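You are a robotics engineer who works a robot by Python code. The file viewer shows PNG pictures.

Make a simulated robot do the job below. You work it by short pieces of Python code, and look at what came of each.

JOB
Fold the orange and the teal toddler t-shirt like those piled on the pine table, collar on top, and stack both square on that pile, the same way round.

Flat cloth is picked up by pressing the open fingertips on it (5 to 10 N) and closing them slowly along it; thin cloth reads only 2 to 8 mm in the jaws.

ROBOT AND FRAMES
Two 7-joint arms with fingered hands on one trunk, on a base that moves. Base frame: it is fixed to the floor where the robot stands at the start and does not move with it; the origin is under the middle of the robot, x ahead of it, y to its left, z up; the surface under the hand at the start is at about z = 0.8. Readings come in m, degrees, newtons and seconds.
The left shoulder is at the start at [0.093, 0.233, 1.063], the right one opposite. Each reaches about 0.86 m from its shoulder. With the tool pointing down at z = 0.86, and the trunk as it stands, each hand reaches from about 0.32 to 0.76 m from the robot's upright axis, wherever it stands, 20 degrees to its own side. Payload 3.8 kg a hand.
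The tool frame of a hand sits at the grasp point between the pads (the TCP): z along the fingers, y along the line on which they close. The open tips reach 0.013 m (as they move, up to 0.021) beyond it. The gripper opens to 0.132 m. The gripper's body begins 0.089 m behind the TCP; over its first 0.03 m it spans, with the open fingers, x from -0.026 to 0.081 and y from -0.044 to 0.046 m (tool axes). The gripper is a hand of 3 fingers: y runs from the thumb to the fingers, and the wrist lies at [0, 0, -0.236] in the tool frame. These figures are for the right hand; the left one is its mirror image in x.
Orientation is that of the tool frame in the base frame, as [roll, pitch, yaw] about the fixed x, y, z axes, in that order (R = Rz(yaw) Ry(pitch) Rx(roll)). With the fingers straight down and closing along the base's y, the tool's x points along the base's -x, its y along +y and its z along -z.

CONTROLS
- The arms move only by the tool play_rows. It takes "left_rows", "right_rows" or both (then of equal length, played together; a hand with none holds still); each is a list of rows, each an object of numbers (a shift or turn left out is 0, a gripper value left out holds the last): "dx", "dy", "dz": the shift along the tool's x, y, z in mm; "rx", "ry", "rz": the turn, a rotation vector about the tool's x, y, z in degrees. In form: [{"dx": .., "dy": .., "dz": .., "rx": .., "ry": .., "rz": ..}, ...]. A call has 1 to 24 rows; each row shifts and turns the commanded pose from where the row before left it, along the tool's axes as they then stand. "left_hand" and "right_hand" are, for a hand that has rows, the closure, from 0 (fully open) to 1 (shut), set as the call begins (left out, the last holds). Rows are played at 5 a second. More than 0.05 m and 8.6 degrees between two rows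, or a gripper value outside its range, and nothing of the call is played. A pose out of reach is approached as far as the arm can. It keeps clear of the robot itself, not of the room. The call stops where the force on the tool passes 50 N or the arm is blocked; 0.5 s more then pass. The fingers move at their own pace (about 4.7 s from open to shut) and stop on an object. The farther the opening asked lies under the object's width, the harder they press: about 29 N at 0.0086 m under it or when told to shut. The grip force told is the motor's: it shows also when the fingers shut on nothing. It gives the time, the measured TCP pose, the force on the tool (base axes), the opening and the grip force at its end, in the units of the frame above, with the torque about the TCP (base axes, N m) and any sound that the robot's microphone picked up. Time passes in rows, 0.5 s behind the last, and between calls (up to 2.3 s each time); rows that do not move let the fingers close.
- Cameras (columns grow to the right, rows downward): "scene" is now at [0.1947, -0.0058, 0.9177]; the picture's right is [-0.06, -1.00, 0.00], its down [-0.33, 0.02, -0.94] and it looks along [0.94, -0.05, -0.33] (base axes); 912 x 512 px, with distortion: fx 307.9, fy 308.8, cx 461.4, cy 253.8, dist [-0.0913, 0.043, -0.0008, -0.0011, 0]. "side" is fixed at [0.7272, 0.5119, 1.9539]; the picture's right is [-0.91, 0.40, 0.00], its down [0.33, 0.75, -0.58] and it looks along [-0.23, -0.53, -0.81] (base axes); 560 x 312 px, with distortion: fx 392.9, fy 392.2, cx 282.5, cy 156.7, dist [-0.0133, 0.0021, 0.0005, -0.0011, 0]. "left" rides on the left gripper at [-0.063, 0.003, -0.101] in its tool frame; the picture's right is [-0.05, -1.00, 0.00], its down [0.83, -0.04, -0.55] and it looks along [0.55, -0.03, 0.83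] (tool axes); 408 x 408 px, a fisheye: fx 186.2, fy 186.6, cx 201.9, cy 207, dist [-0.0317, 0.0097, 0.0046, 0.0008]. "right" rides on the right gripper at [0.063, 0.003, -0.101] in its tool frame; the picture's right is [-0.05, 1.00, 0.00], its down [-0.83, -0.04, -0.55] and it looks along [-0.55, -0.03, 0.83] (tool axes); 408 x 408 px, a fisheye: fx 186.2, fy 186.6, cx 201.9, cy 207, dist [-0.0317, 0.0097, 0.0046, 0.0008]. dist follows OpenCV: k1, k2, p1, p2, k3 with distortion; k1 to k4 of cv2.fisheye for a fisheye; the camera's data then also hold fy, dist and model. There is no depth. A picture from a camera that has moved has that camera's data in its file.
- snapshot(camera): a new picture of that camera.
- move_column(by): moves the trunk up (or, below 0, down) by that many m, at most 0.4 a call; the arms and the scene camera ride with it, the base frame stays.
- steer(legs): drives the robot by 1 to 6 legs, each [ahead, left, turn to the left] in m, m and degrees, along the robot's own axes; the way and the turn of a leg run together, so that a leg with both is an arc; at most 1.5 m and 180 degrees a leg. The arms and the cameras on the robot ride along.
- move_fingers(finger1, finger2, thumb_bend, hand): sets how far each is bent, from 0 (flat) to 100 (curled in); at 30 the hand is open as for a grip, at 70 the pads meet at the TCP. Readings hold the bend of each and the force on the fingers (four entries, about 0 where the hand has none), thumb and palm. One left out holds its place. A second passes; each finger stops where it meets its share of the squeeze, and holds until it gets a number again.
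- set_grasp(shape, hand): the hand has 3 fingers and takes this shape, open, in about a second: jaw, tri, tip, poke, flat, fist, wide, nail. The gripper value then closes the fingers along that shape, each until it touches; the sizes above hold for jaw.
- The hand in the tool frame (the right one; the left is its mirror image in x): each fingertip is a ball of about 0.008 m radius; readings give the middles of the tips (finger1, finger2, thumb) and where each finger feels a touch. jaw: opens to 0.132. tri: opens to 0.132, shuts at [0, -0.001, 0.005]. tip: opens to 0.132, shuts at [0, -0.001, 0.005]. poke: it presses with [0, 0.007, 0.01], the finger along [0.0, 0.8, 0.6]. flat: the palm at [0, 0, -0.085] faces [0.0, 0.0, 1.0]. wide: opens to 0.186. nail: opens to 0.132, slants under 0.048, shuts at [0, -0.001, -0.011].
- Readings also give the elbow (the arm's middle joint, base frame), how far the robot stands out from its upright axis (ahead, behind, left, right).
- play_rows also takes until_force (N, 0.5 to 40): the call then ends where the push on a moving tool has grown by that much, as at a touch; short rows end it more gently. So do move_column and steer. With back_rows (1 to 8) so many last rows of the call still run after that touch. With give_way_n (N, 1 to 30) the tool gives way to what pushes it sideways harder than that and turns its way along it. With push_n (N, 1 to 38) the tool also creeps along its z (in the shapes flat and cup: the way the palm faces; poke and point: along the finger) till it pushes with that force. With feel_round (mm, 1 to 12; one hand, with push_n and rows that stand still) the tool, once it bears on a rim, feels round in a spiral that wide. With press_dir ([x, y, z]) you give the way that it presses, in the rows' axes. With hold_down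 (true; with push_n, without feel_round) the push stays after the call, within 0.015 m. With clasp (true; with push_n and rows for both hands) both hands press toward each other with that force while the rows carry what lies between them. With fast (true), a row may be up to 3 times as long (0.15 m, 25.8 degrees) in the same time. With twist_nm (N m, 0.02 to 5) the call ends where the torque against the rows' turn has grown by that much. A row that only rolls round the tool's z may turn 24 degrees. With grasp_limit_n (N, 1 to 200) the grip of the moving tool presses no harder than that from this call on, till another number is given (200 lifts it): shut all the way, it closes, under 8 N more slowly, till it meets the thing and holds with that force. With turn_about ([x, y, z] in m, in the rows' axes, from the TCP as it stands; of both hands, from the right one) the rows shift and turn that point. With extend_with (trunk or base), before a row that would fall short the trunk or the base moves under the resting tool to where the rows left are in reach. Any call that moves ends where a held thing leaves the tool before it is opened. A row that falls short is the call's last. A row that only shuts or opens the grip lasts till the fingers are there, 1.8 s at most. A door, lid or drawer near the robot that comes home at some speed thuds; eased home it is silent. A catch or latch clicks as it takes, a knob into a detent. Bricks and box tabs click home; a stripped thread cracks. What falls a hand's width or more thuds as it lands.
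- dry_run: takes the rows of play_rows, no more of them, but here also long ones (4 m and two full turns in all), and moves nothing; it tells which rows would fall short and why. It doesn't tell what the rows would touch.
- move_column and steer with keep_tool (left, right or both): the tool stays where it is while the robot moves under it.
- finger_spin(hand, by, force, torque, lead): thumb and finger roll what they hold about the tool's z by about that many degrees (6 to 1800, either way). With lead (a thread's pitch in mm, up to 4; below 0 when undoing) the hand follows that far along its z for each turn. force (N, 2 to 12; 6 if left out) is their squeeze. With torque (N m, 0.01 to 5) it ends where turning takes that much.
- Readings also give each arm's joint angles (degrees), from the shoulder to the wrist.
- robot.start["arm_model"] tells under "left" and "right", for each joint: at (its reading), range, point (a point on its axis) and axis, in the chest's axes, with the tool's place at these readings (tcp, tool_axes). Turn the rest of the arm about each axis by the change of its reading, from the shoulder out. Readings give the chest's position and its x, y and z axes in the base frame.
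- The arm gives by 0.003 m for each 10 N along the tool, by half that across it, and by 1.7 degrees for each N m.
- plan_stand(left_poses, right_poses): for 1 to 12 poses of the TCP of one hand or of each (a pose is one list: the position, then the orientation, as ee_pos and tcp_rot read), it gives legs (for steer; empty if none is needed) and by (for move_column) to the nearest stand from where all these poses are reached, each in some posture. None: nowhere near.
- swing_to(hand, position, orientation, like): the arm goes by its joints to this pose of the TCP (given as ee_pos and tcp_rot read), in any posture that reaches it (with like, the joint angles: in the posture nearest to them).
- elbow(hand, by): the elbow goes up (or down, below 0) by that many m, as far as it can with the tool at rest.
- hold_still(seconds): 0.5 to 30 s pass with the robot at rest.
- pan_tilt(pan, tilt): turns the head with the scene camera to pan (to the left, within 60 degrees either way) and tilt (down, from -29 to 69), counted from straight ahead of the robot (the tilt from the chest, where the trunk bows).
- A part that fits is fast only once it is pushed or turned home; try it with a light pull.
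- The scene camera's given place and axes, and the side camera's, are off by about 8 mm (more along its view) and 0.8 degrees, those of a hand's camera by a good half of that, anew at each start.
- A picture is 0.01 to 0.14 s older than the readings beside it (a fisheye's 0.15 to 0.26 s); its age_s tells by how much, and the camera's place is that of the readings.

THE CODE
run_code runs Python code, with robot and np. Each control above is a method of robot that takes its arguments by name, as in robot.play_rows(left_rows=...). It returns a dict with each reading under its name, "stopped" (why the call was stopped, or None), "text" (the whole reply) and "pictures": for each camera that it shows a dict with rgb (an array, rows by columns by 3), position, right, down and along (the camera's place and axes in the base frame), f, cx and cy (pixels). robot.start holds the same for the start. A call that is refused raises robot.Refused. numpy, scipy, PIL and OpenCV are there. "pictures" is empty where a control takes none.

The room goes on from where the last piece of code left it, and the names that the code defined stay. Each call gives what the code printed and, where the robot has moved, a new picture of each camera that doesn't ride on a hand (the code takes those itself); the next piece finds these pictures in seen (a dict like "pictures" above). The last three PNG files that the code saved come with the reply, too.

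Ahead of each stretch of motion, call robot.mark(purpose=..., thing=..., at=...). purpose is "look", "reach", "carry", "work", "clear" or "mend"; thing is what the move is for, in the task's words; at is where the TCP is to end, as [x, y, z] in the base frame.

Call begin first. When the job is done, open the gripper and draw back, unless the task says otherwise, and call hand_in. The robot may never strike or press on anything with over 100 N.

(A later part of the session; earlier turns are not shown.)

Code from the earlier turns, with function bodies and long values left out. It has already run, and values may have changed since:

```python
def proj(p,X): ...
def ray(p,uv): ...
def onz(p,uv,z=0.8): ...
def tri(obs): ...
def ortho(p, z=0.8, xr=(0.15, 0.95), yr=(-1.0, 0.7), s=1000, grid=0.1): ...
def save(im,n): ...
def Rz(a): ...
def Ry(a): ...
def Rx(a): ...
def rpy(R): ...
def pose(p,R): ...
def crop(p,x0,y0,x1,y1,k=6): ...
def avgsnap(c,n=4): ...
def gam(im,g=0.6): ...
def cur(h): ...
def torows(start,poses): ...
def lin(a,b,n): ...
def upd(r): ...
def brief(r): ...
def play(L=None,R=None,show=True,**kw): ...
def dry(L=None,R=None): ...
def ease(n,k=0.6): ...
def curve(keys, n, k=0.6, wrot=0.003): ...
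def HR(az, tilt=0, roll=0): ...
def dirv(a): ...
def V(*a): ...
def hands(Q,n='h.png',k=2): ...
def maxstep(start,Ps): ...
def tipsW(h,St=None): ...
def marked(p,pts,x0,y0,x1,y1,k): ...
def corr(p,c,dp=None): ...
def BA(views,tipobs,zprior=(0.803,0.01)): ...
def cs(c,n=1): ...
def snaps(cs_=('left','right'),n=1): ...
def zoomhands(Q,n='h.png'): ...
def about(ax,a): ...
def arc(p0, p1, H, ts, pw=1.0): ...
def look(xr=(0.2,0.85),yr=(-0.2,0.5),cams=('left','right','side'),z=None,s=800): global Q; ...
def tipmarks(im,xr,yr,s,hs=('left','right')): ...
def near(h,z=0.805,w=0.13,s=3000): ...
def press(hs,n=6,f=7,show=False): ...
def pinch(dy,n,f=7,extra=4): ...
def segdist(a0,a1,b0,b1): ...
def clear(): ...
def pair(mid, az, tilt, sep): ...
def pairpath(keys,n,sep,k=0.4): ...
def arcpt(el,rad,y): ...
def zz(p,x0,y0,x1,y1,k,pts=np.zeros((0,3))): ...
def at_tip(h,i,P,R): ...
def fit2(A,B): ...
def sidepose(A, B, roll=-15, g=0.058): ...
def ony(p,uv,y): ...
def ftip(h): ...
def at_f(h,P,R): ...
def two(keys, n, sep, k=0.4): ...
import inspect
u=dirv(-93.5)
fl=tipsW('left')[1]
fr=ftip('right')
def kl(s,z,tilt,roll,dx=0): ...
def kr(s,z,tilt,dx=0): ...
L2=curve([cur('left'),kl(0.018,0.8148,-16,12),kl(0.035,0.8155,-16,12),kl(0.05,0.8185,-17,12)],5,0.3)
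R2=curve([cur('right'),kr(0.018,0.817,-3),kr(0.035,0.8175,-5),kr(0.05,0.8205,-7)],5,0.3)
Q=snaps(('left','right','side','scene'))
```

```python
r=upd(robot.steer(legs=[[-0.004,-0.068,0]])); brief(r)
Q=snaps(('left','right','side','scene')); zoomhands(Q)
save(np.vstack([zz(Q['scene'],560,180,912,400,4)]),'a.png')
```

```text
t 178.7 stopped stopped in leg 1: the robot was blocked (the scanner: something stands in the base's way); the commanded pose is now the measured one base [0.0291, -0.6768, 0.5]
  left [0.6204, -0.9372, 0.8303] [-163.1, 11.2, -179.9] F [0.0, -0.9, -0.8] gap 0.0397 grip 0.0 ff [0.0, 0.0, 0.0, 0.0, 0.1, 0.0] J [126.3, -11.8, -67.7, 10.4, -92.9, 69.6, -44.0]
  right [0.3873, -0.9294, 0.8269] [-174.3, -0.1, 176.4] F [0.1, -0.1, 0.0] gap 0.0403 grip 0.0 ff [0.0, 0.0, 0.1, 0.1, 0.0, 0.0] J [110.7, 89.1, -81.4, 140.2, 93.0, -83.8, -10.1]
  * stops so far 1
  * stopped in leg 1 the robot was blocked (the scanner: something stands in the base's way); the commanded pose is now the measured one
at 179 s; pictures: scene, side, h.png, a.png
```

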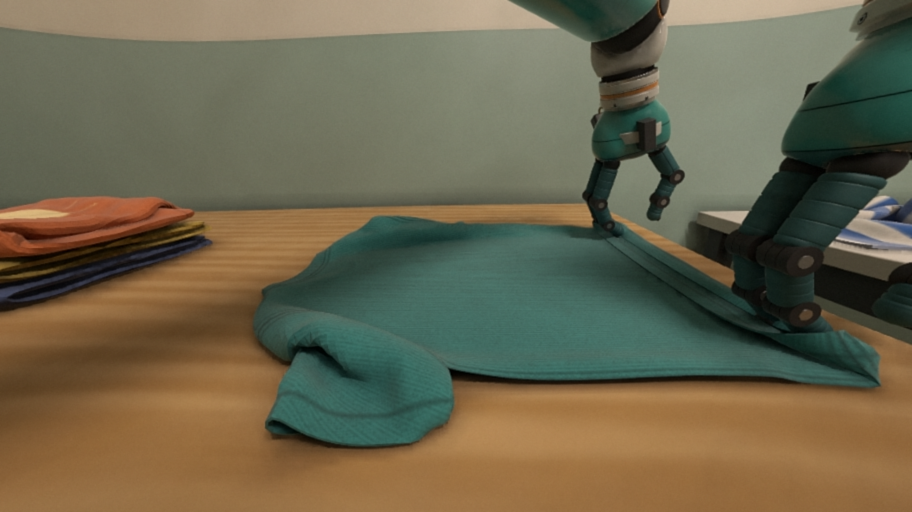

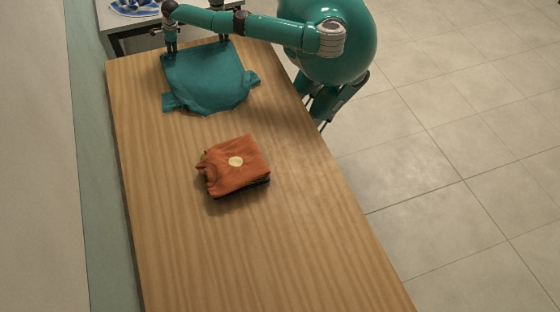

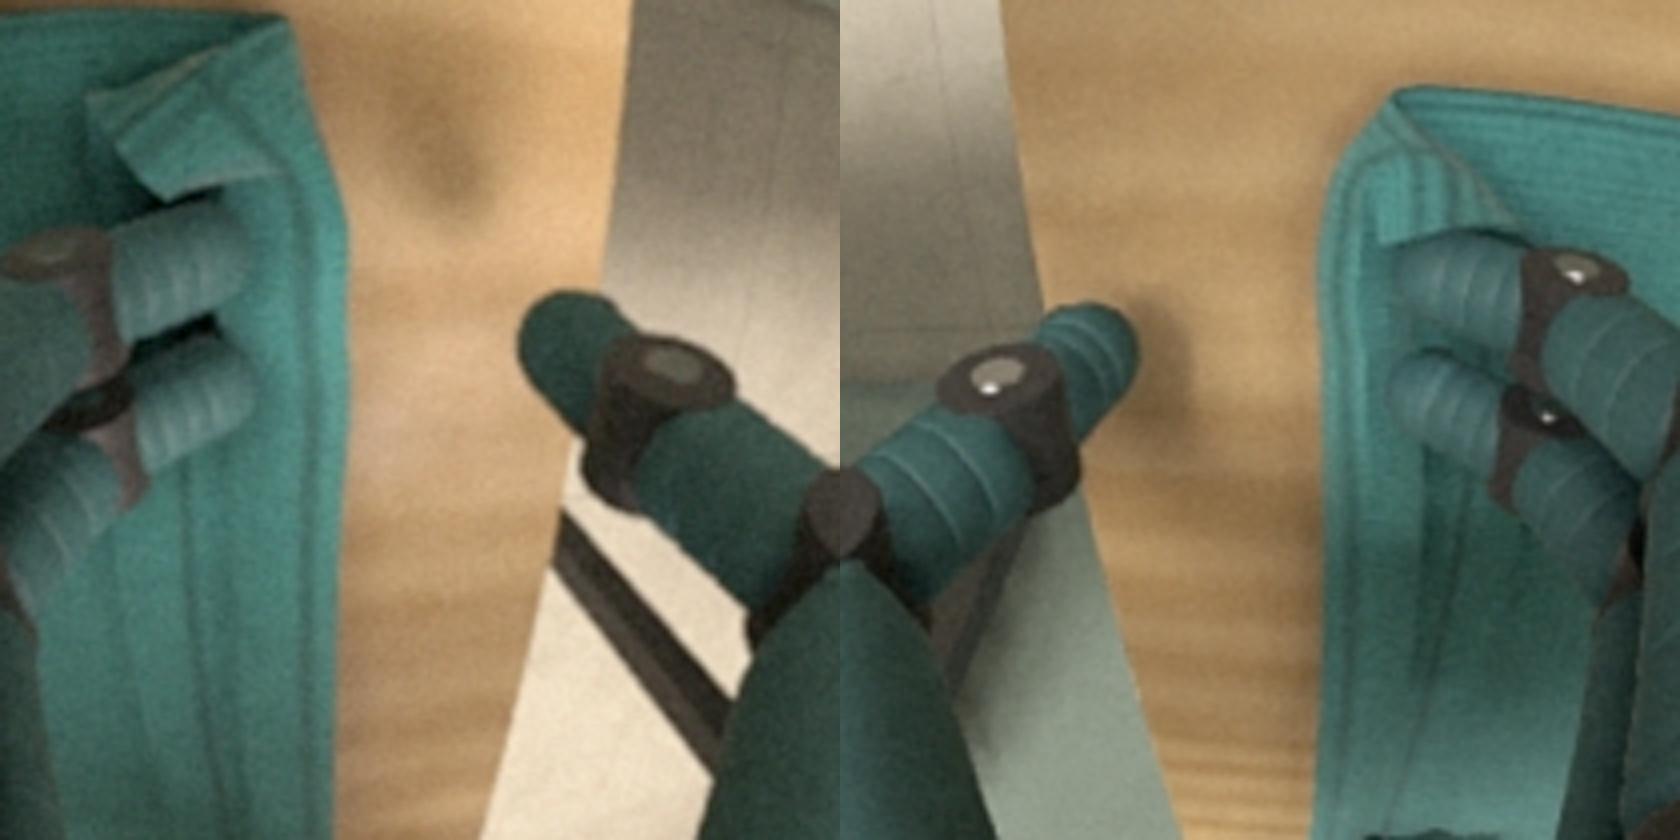

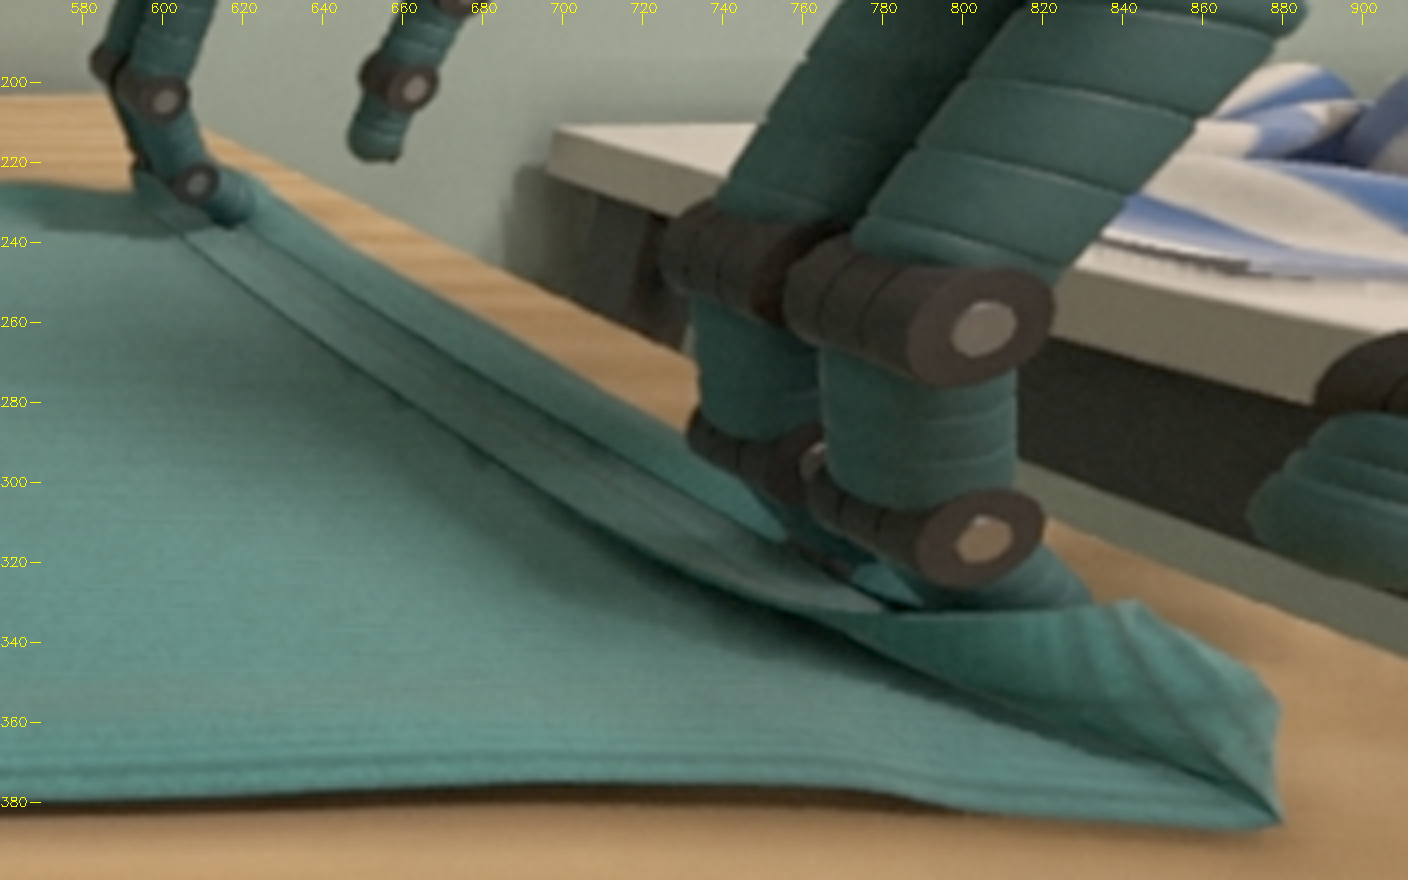

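```python
fl=tipsW('left')[1]; fr=ftip('right'); print(fl,fr)
L2=curve([cur('left'),kl(0.02,0.8155,-23,14,0.003),kl(0.045,0.8165,-29,18,0.006),kl(0.055,0.835,-32,19,0.004),kl(0.02,0.875,-28,17,0.0)],12,0.3)
R2=curve([cur('right'),kr(0.02,0.8175,-8,-0.003),kr(0.045,0.8185,-10,-0.006),kr(0.055,0.838,-10,-0.005),kr(0.02,0.878,-8,0)],12,0.3)
print(maxstep(cur('left'),L2),maxstep(cur('right'),R2))
t=robot.dry_run(left_rows=torows(cur('left'),L2),right_rows=torows(cur('right'),R2))['text']; print(t[:400])
if 'every row is in reach' in t:
    robot.mark(purpose='work',thing='teal t-shirt: brush the turned-back hem out flat',at=[float(v) for v in L2[-1][0]])
    play(L2,R2)
    look((0.25,0.8),(-1.02,-0.7),cams=('left','right'),s=2000,z=0.808)
```

```text
[ 0.61150338 -0.91159118  0.81528373] [ 0.38873018 -0.90244964  0.81837797]
(np.float64(13.765624422956284), np.float64(2.9219625488091907)) (np.float64(12.662766086058424), np.float64(0.971599825090256))
every row is in reach
left fingertips at the last pose, as now bent (base frame): [[0.633, -0.93, 0.881], [0.61, -0.932, 0.875], [0.618, -0.981, 0.906]]
right fingertips at the last pose, as now bent (base frame): [[0.376, -0.921, 0.879], [0.4, -0.923, 0.879], [0.385, -0.978, 0.888]]
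t 181.6 stopped None base [0.0291, -0.6768, 0.5]
  left [0.618, -0.9525, 0.8952] [-151.0, 15.1, -175.6] F [-0.5, -1.3, -1.3] gap 0.0397 grip 0.2 ff [0.1, 0.0, 0.0, 0.1, 0.0, 0.1] J [123.6, 6.7, -69.0, 48.1, -97.2, 62.6, -21.2]
  right [0.386, -0.9492, 0.8881] [-171.7, 0.1, 176.3] F [-0.2, -0.1, -0.3] gap 0.0403 grip 0.1 ff [0.0, 0.0, 0.0, 0.0, 0.0, 0.0] J [116.6, 93.4, -75.4, 139.1, 102.9, -92.6, -14.2]
  * left joints allow a turn about the tool's z of [150.0, -190.0]
  * right joints allow a turn about the tool's z of [180.0, -150.0]
  * stops so far 1
at 182 s; pictures: scene, side, h.png, o.png
```

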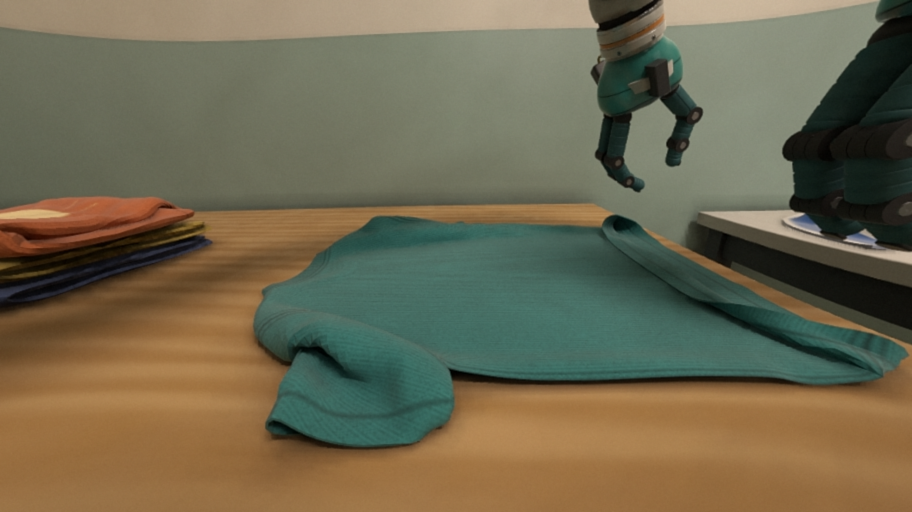

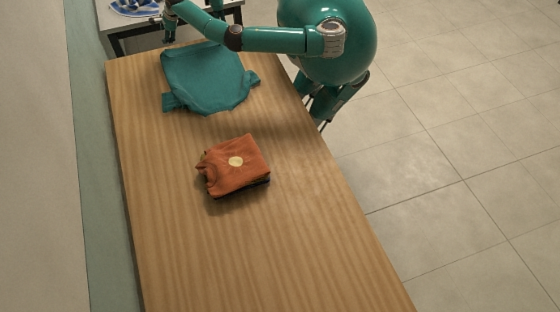

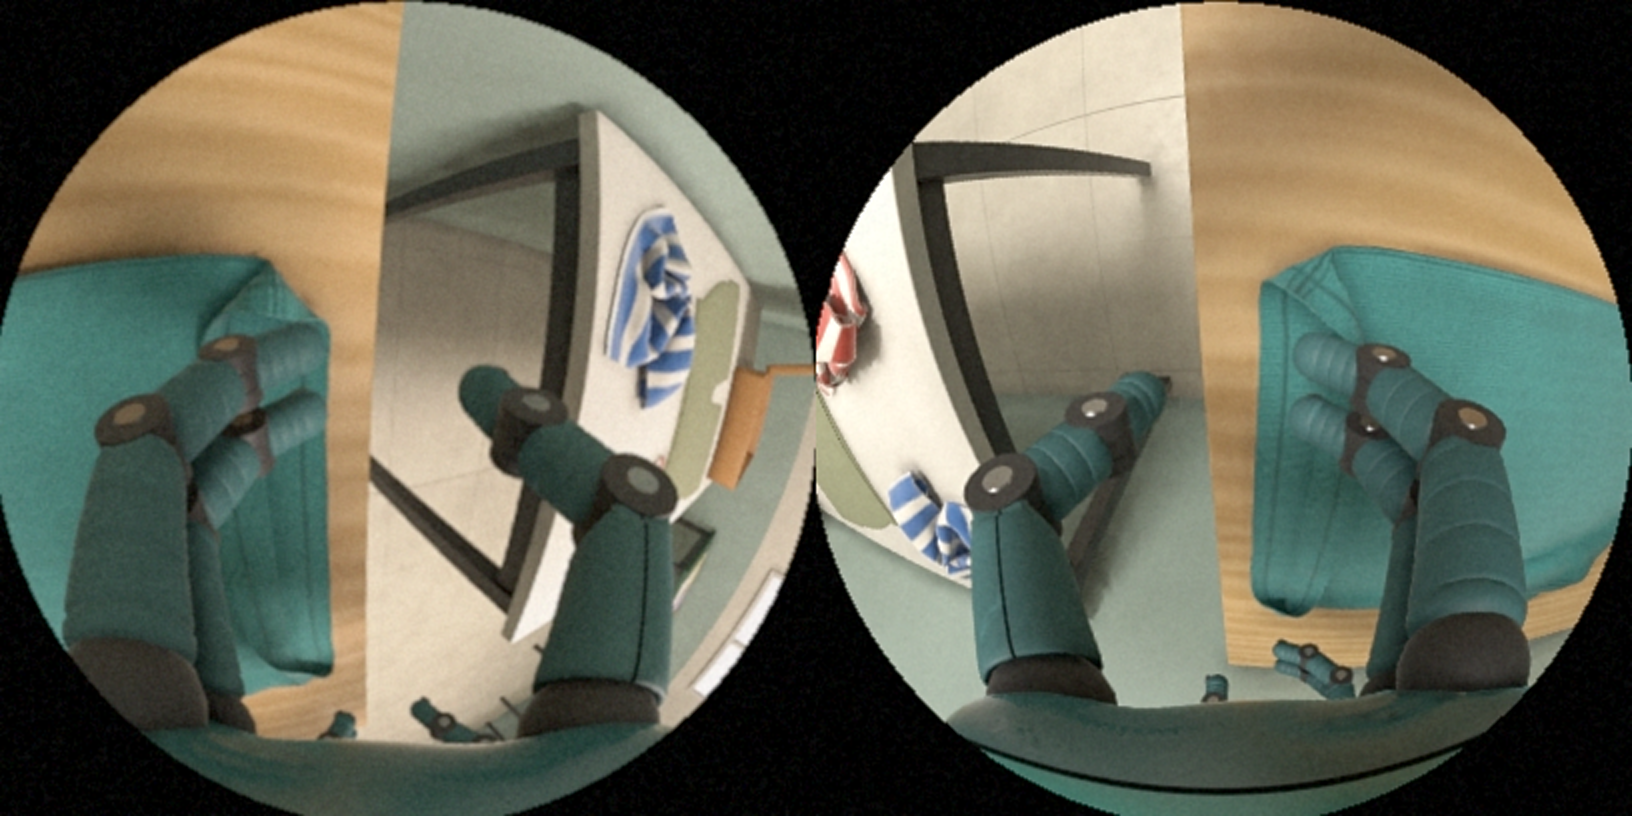

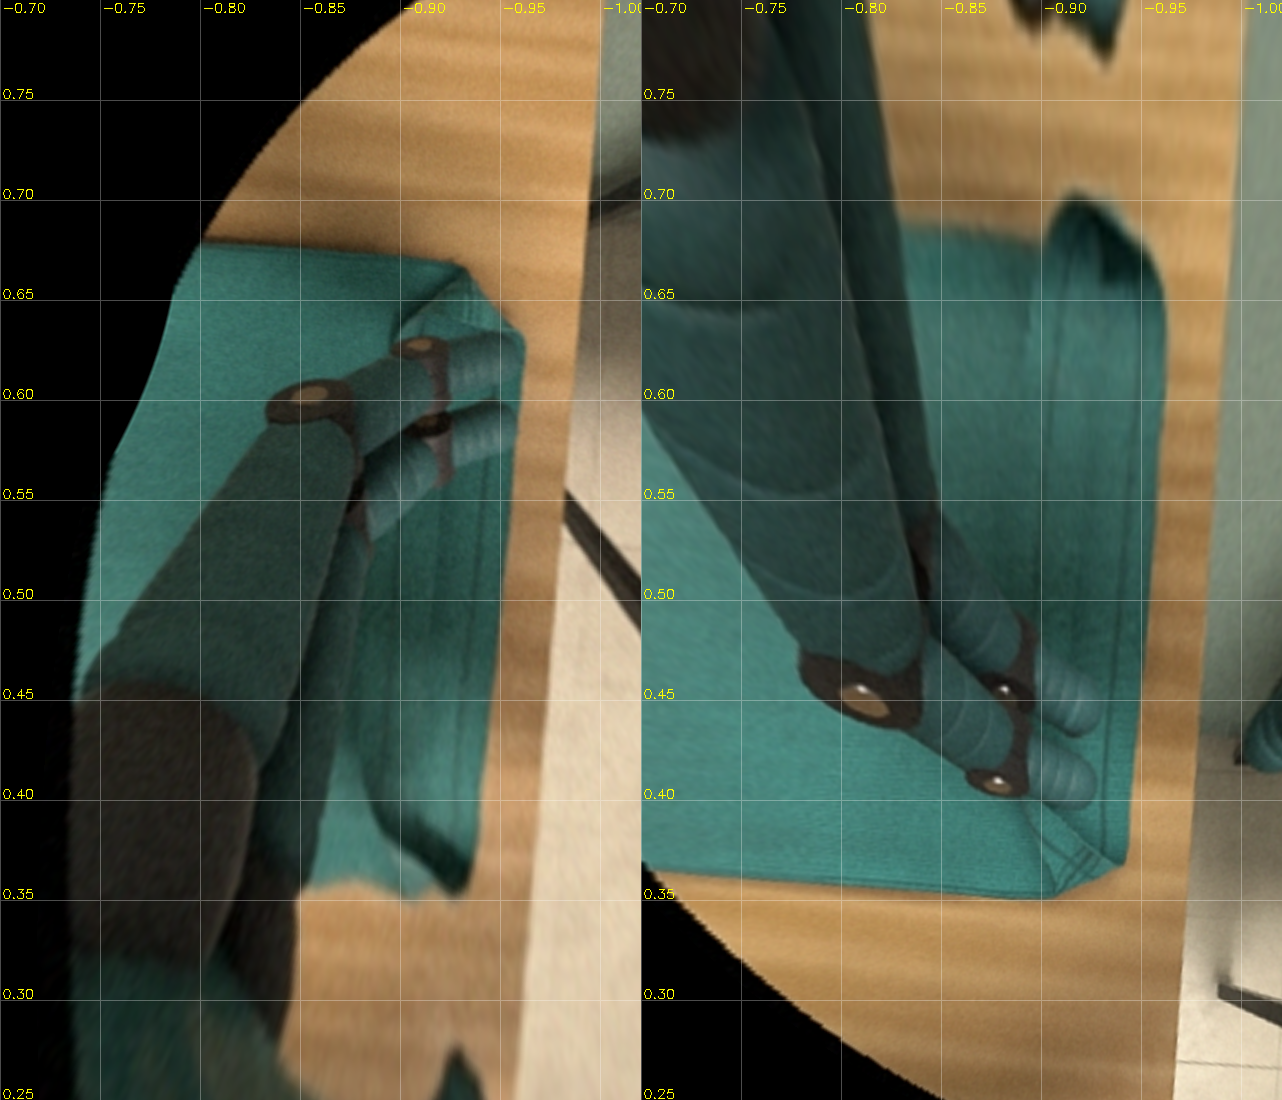

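```python
save(zz(Q['scene'],590,200,912,400,5),'a.png')
save(np.hstack([zz(Q['left'],80,110,200,370,4),zz(Q['right'],205,110,325,370,4)]),'h.png')
```

```text
at 182 s; pictures: a.png, h.png
```

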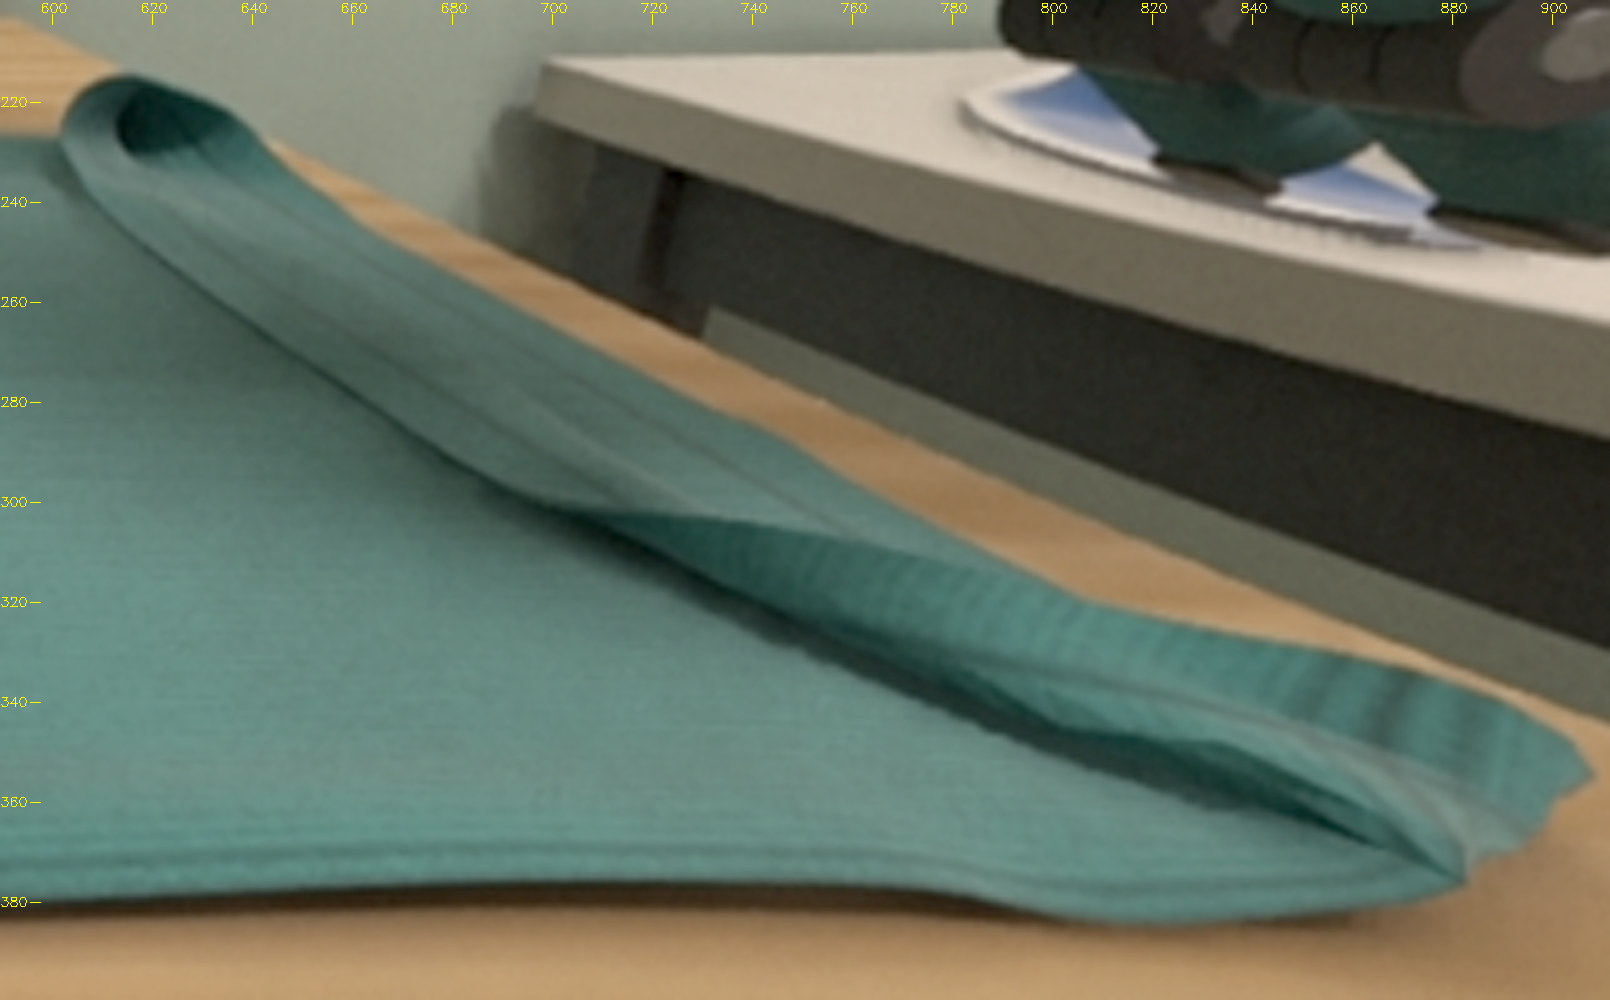

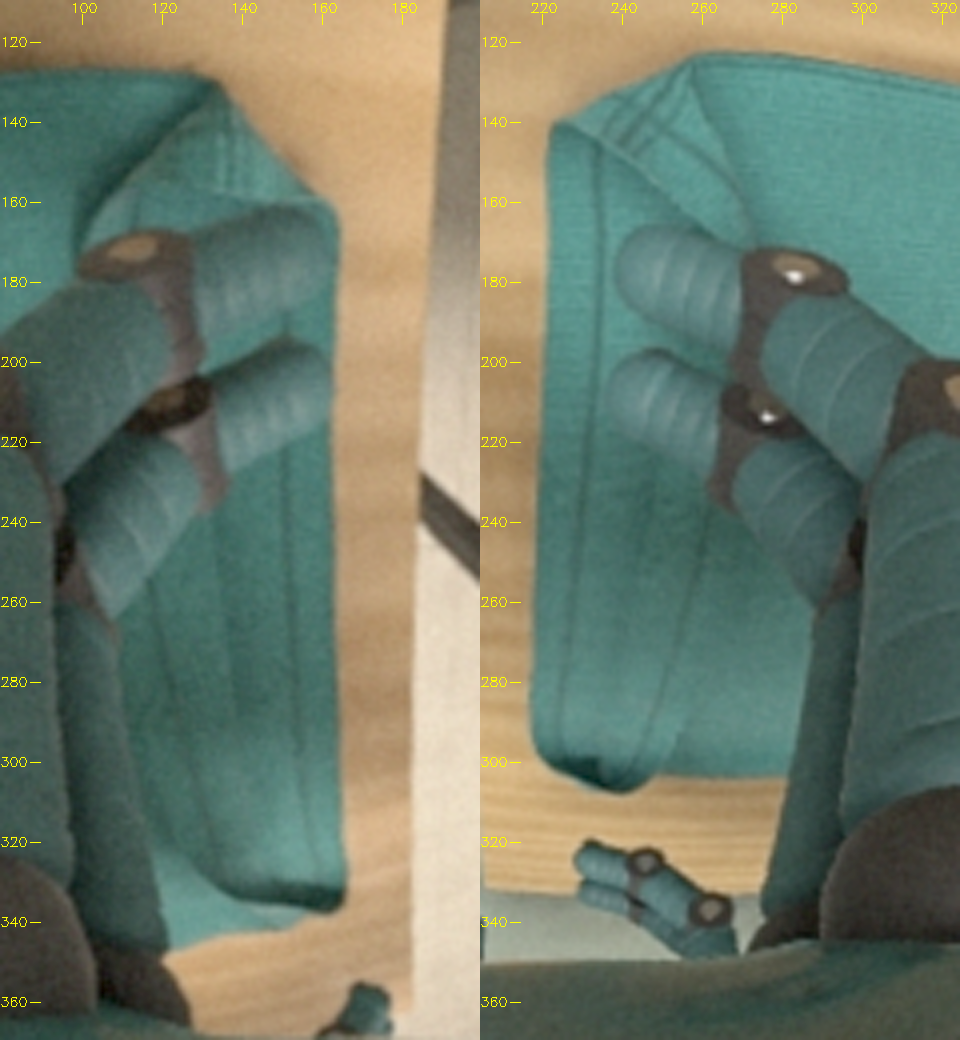

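```python
def KL(x,y,z,tilt,roll,az=-93.5): return at_tip('left',1,V(x,y,z),HR(az,tilt,roll))
def KR(x,y,z,tilt,roll=0,az=-93.5): return at_f('right',V(x,y,z),HR(az,tilt,roll))
La=curve([cur('left'),KL(0.612,-0.875,0.858,-23,14),KL(0.614,-0.860,0.828,-20,13),KL(0.616,-0.866,0.8148,-20,13)],8,0.4)
Ra=curve([cur('right'),KR(0.40,-0.862,0.86,-8),KR(0.404,-0.847,0.83,-8),KR(0.402,-0.853,0.817,-8)],8,0.4)
Lb=curve([La[-1],KL(0.622,-0.90,0.8145,-24,16),KL(0.632,-0.935,0.8158,-29,21),KL(0.640,-0.962,0.818,-33,25),KL(0.636,-0.965,0.845,-34,24),KL(0.62,-0.92,0.88,-28,17)],16,0.3)
Rb=curve([Ra[-1],KR(0.394,-0.885,0.817,-9,-1),KR(0.381,-0.918,0.818,-10,-3),KR(0.369,-0.946,0.820,-10,-6),KR(0.372,-0.95,0.848,-10,-5),KR(0.39,-0.915,0.885,-6,0)],16,0.3)
L2=La+Lb;R2=Ra+Rb
print(maxstep(cur('left'),L2),maxstep(cur('right'),R2))
t=robot.dry_run(left_rows=torows(cur('left'),L2),right_rows=torows(cur('right'),R2))['text']; print(t[:400])
if 'every row is in reach' in t:
    robot.mark(purpose='mend',thing='teal t-shirt: brush the hem corners out flat',at=[float(v) for v in L2[-1][0]])
    play(L2,R2)
    look((0.25,0.8),(-1.02,-0.7),cams=('left','right'),s=2000,z=0.808)
```

```text
(np.float64(16.3270331077798), np.float64(2.593905794026385)) (np.float64(17.402996394908932), np.float64(1.4153177757588995))
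every row is in reach
left fingertips at the last pose, as now bent (base frame): [[0.643, -0.919, 0.886], [0.62, -0.921, 0.88], [0.629, -0.97, 0.911]]
right fingertips at the last pose, as now bent (base frame): [[0.379, -0.914, 0.886], [0.402, -0.915, 0.886], [0.387, -0.971, 0.892]]
t 187.0 stopped None base [0.0291, -0.6769, 0.5]
  left [0.6285, -0.9419, 0.9003] [-150.9, 14.7, -175.1] F [-0.4, -1.2, -1.4] gap 0.0397 grip 0.0 ff [0.0, 0.0, 0.0, 0.0, 0.1, 0.1] J [123.6, 7.9, -68.6, 47.4, -96.0, 63.1, -22.8]
  right [0.3887, -0.9421, 0.8938] [-174.4, -0.1, 176.5] F [-0.1, -0.1, -0.1] gap 0.0403 grip 0.1 ff [0.0, 0.0, 0.1, 0.1, 0.0, 0.0] J [118.2, 94.1, -76.2, 138.2, 104.7, -90.6, -15.7]
  * left joints allow a turn about the tool's z of [150.0, -200.0]
  * right joints allow a turn about the tool's z of [190.0, -150.0]
  * stops so far 1
at 187 s; pictures: scene, side, h.png, o.png
```

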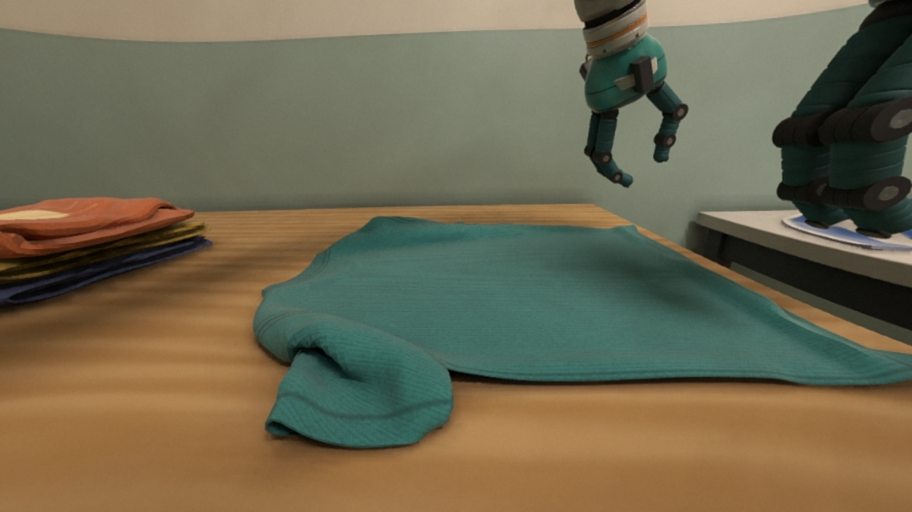

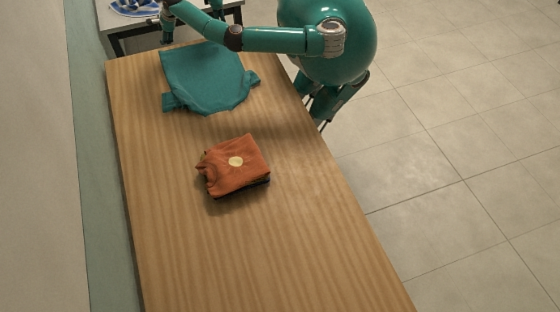

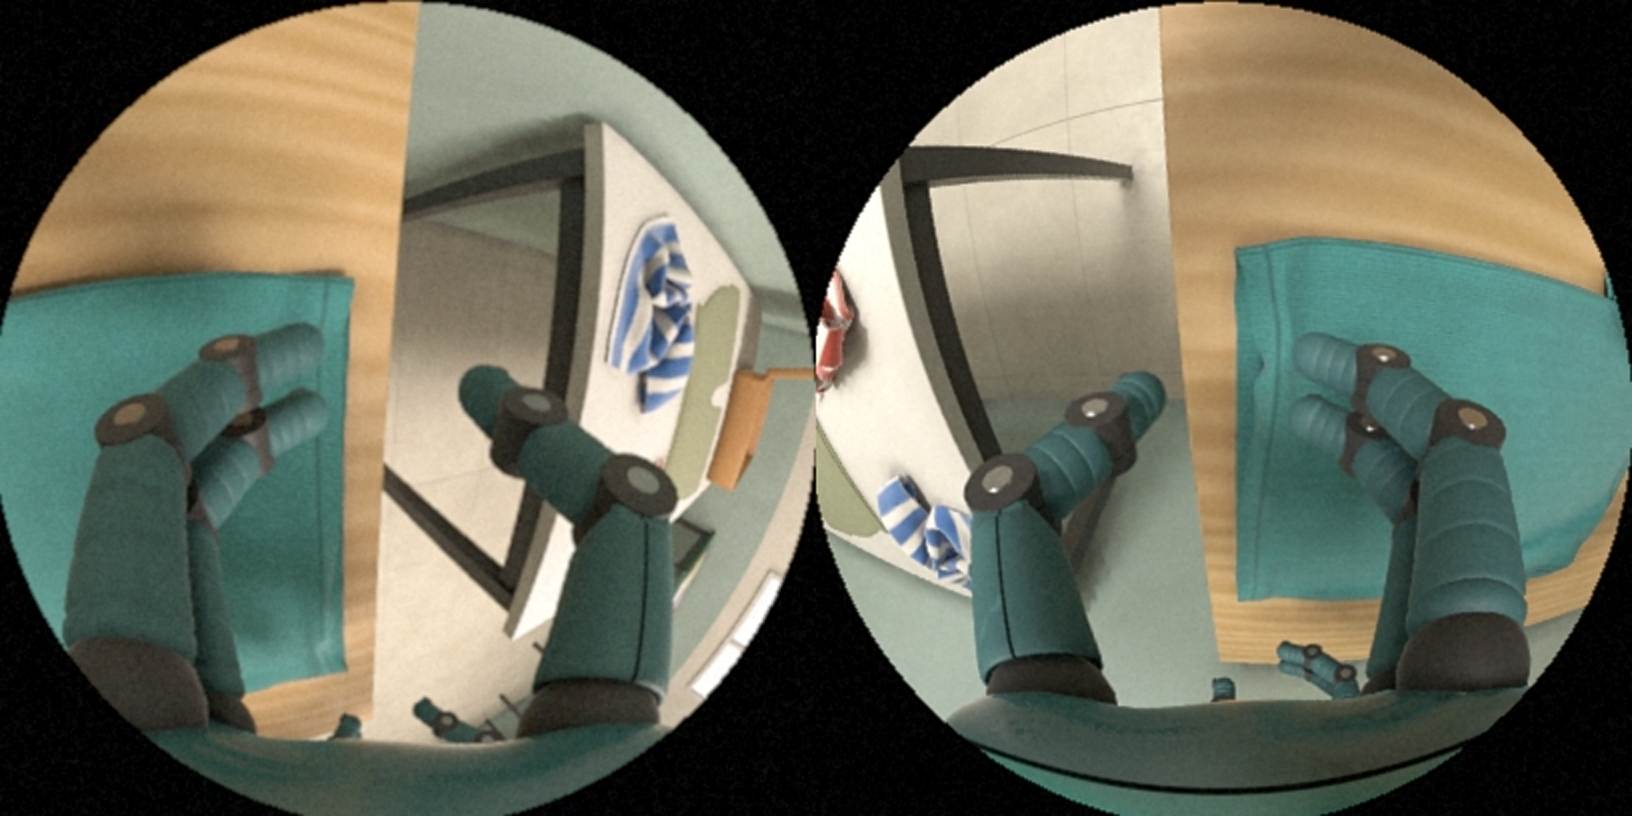

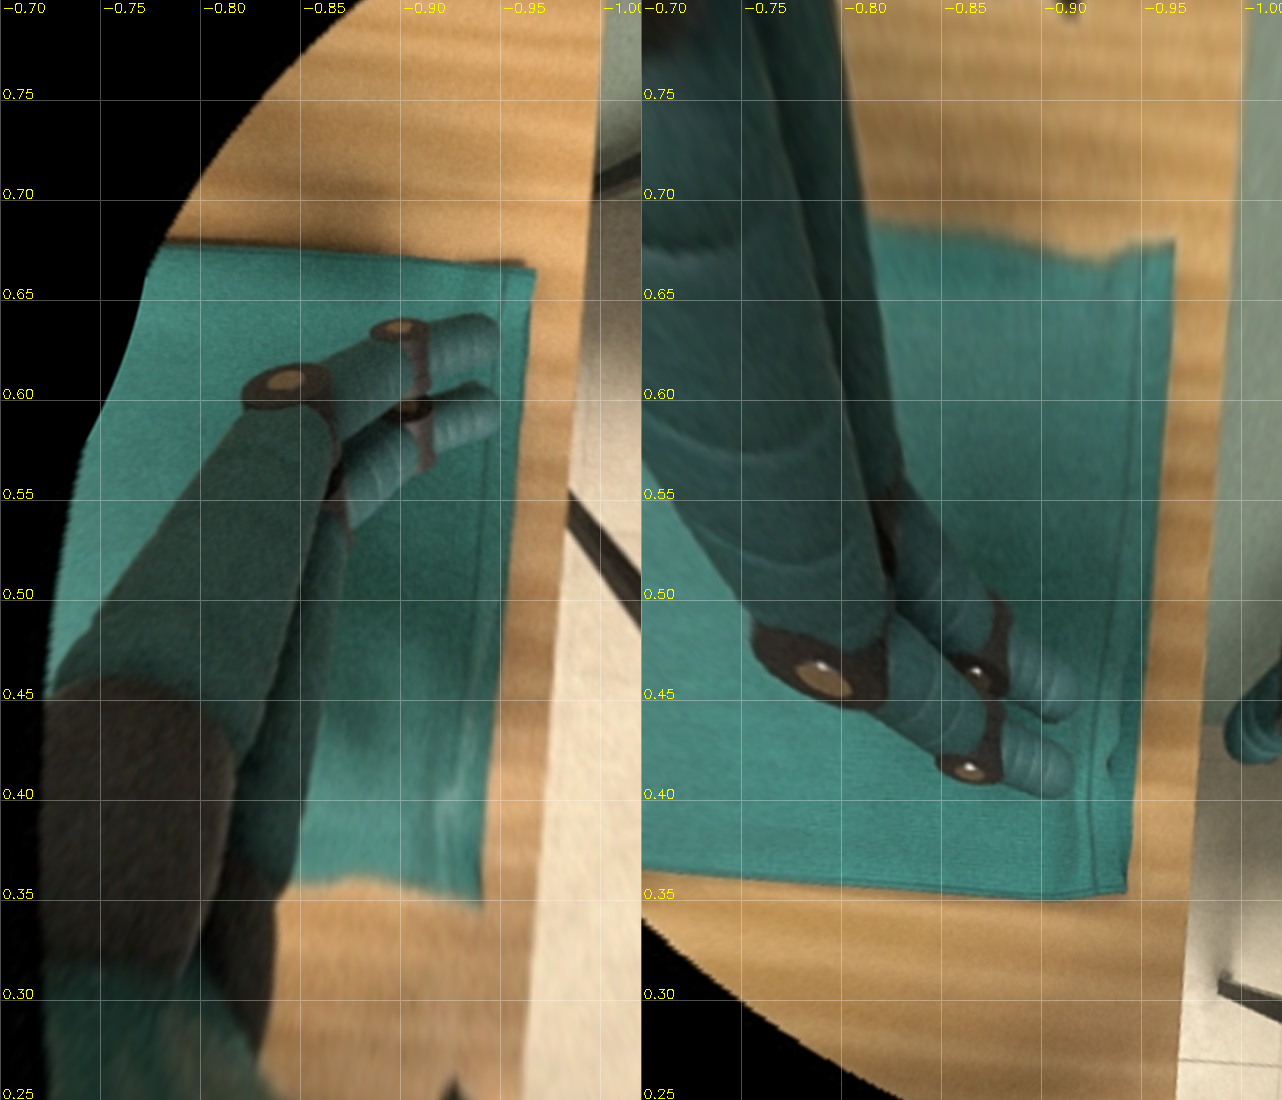

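```python
save(np.hstack([ortho(Q[c],z=0.806,xr=(0.25,0.8),yr=(-1.0,-0.43),s=1400,grid=0.05) for c in ('side','scene')]),'a.png')
robot.mark(purpose='reach',thing='teal t-shirt: near sleeve and near hem corner',at=[0.335,-0.585,0.9])
r=upd(robot.steer(legs=[[-0.085,0.0,0]])); brief(r)
pl,pr=cur('left')[0],cur('right')[0]
L2=curve([cur('left'),(V(0.47,-0.77,0.93),HR(-65,-10,6)),(V(0.345,-0.60,0.90),HR(-30,0,0))],17,0.5)
R2=curve([cur('right'),(V(0.365,-0.912,0.875),HR(-4,0,0))],17,0.5)
print(maxstep(cur('left'),L2),maxstep(cur('right'),R2))
t=robot.dry_run(left_rows=torows(cur('left'),L2),right_rows=torows(cur('right'),R2))['text']; print(t[:400])
if 'every row is in reach' in t:
    play(L2,R2,left_hand=0.64,right_hand=0.64)
    look((0.22,0.8),(-1.0,-0.43),cams=('left','right'),s=1400,z=0.806)
```

```text
t 188.4 stopped None base [-0.0538, -0.6789, 0.3]
  left [0.5432, -0.9421, 0.901] [-150.9, 14.8, -175.0] F [-0.5, -0.9, -1.1] gap 0.0397 grip 0.1 ff [0.0, 0.1, 0.1, 0.1, 0.0, 0.1] J [123.6, 7.8, -68.6, 47.2, -96.0, 63.0, -22.9]
  right [0.3032, -0.9422, 0.8937] [-174.4, -0.1, 176.5] F [0.2, -0.2, 0.1] gap 0.0403 grip 0.0 ff [0.0, 0.0, 0.0, 0.1, 0.1, 0.1] J [118.1, 94.0, -76.3, 138.1, 104.6, -90.5, -15.8]
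  * stops so far 1
(np.float64(29.555532782216098), np.float64(5.12474610608514)) (np.float64(5.384984657034766), np.float64(6.771416190731992))
every row is in reach
left fingertips at the last pose, as now bent (base frame): [[0.327, -0.575, 0.894], [0.315, -0.596, 0.895], [0.371, -0.614, 0.895]]
right fingertips at the last pose, as now bent (base frame): [[0.337, -0.922, 0.87], [0.338, -0.898, 0.87], [0.394, -0.914, 0.871]]
t 192.3 stopped None base [-0.0542, -0.679, 0.3]
  left [0.3451, -0.5997, 0.8997] [179.9, -0.1, -120.3] F [0.1, -0.5, -0.4] gap 0.0473 grip 0.1 ff [0.0, 0.0, 0.1, 0.0, 0.0, 0.1] J [118.9, 58.2, -69.5, 121.5, -77.6, 92.3, 60.3]
  right [0.365, -0.9123, 0.8745] [-179.9, 0.0, -94.0] F [0.2, -0.2, 0.0] gap 0.0473 grip 0.0 ff [0.1, 0.1, 0.1, 0.0, 0.1, 0.1] J [111.0, 86.0, -72.4, 126.4, 101.1, -86.7, -109.5]
  * left joints allow a turn about the tool's z of [230.0, -110.0]
  * right joints allow a turn about the tool's z of [280.0, -60.0]
  * stops so far 1
at 192 s; pictures: scene, side, a.png, h.png, o.png
```

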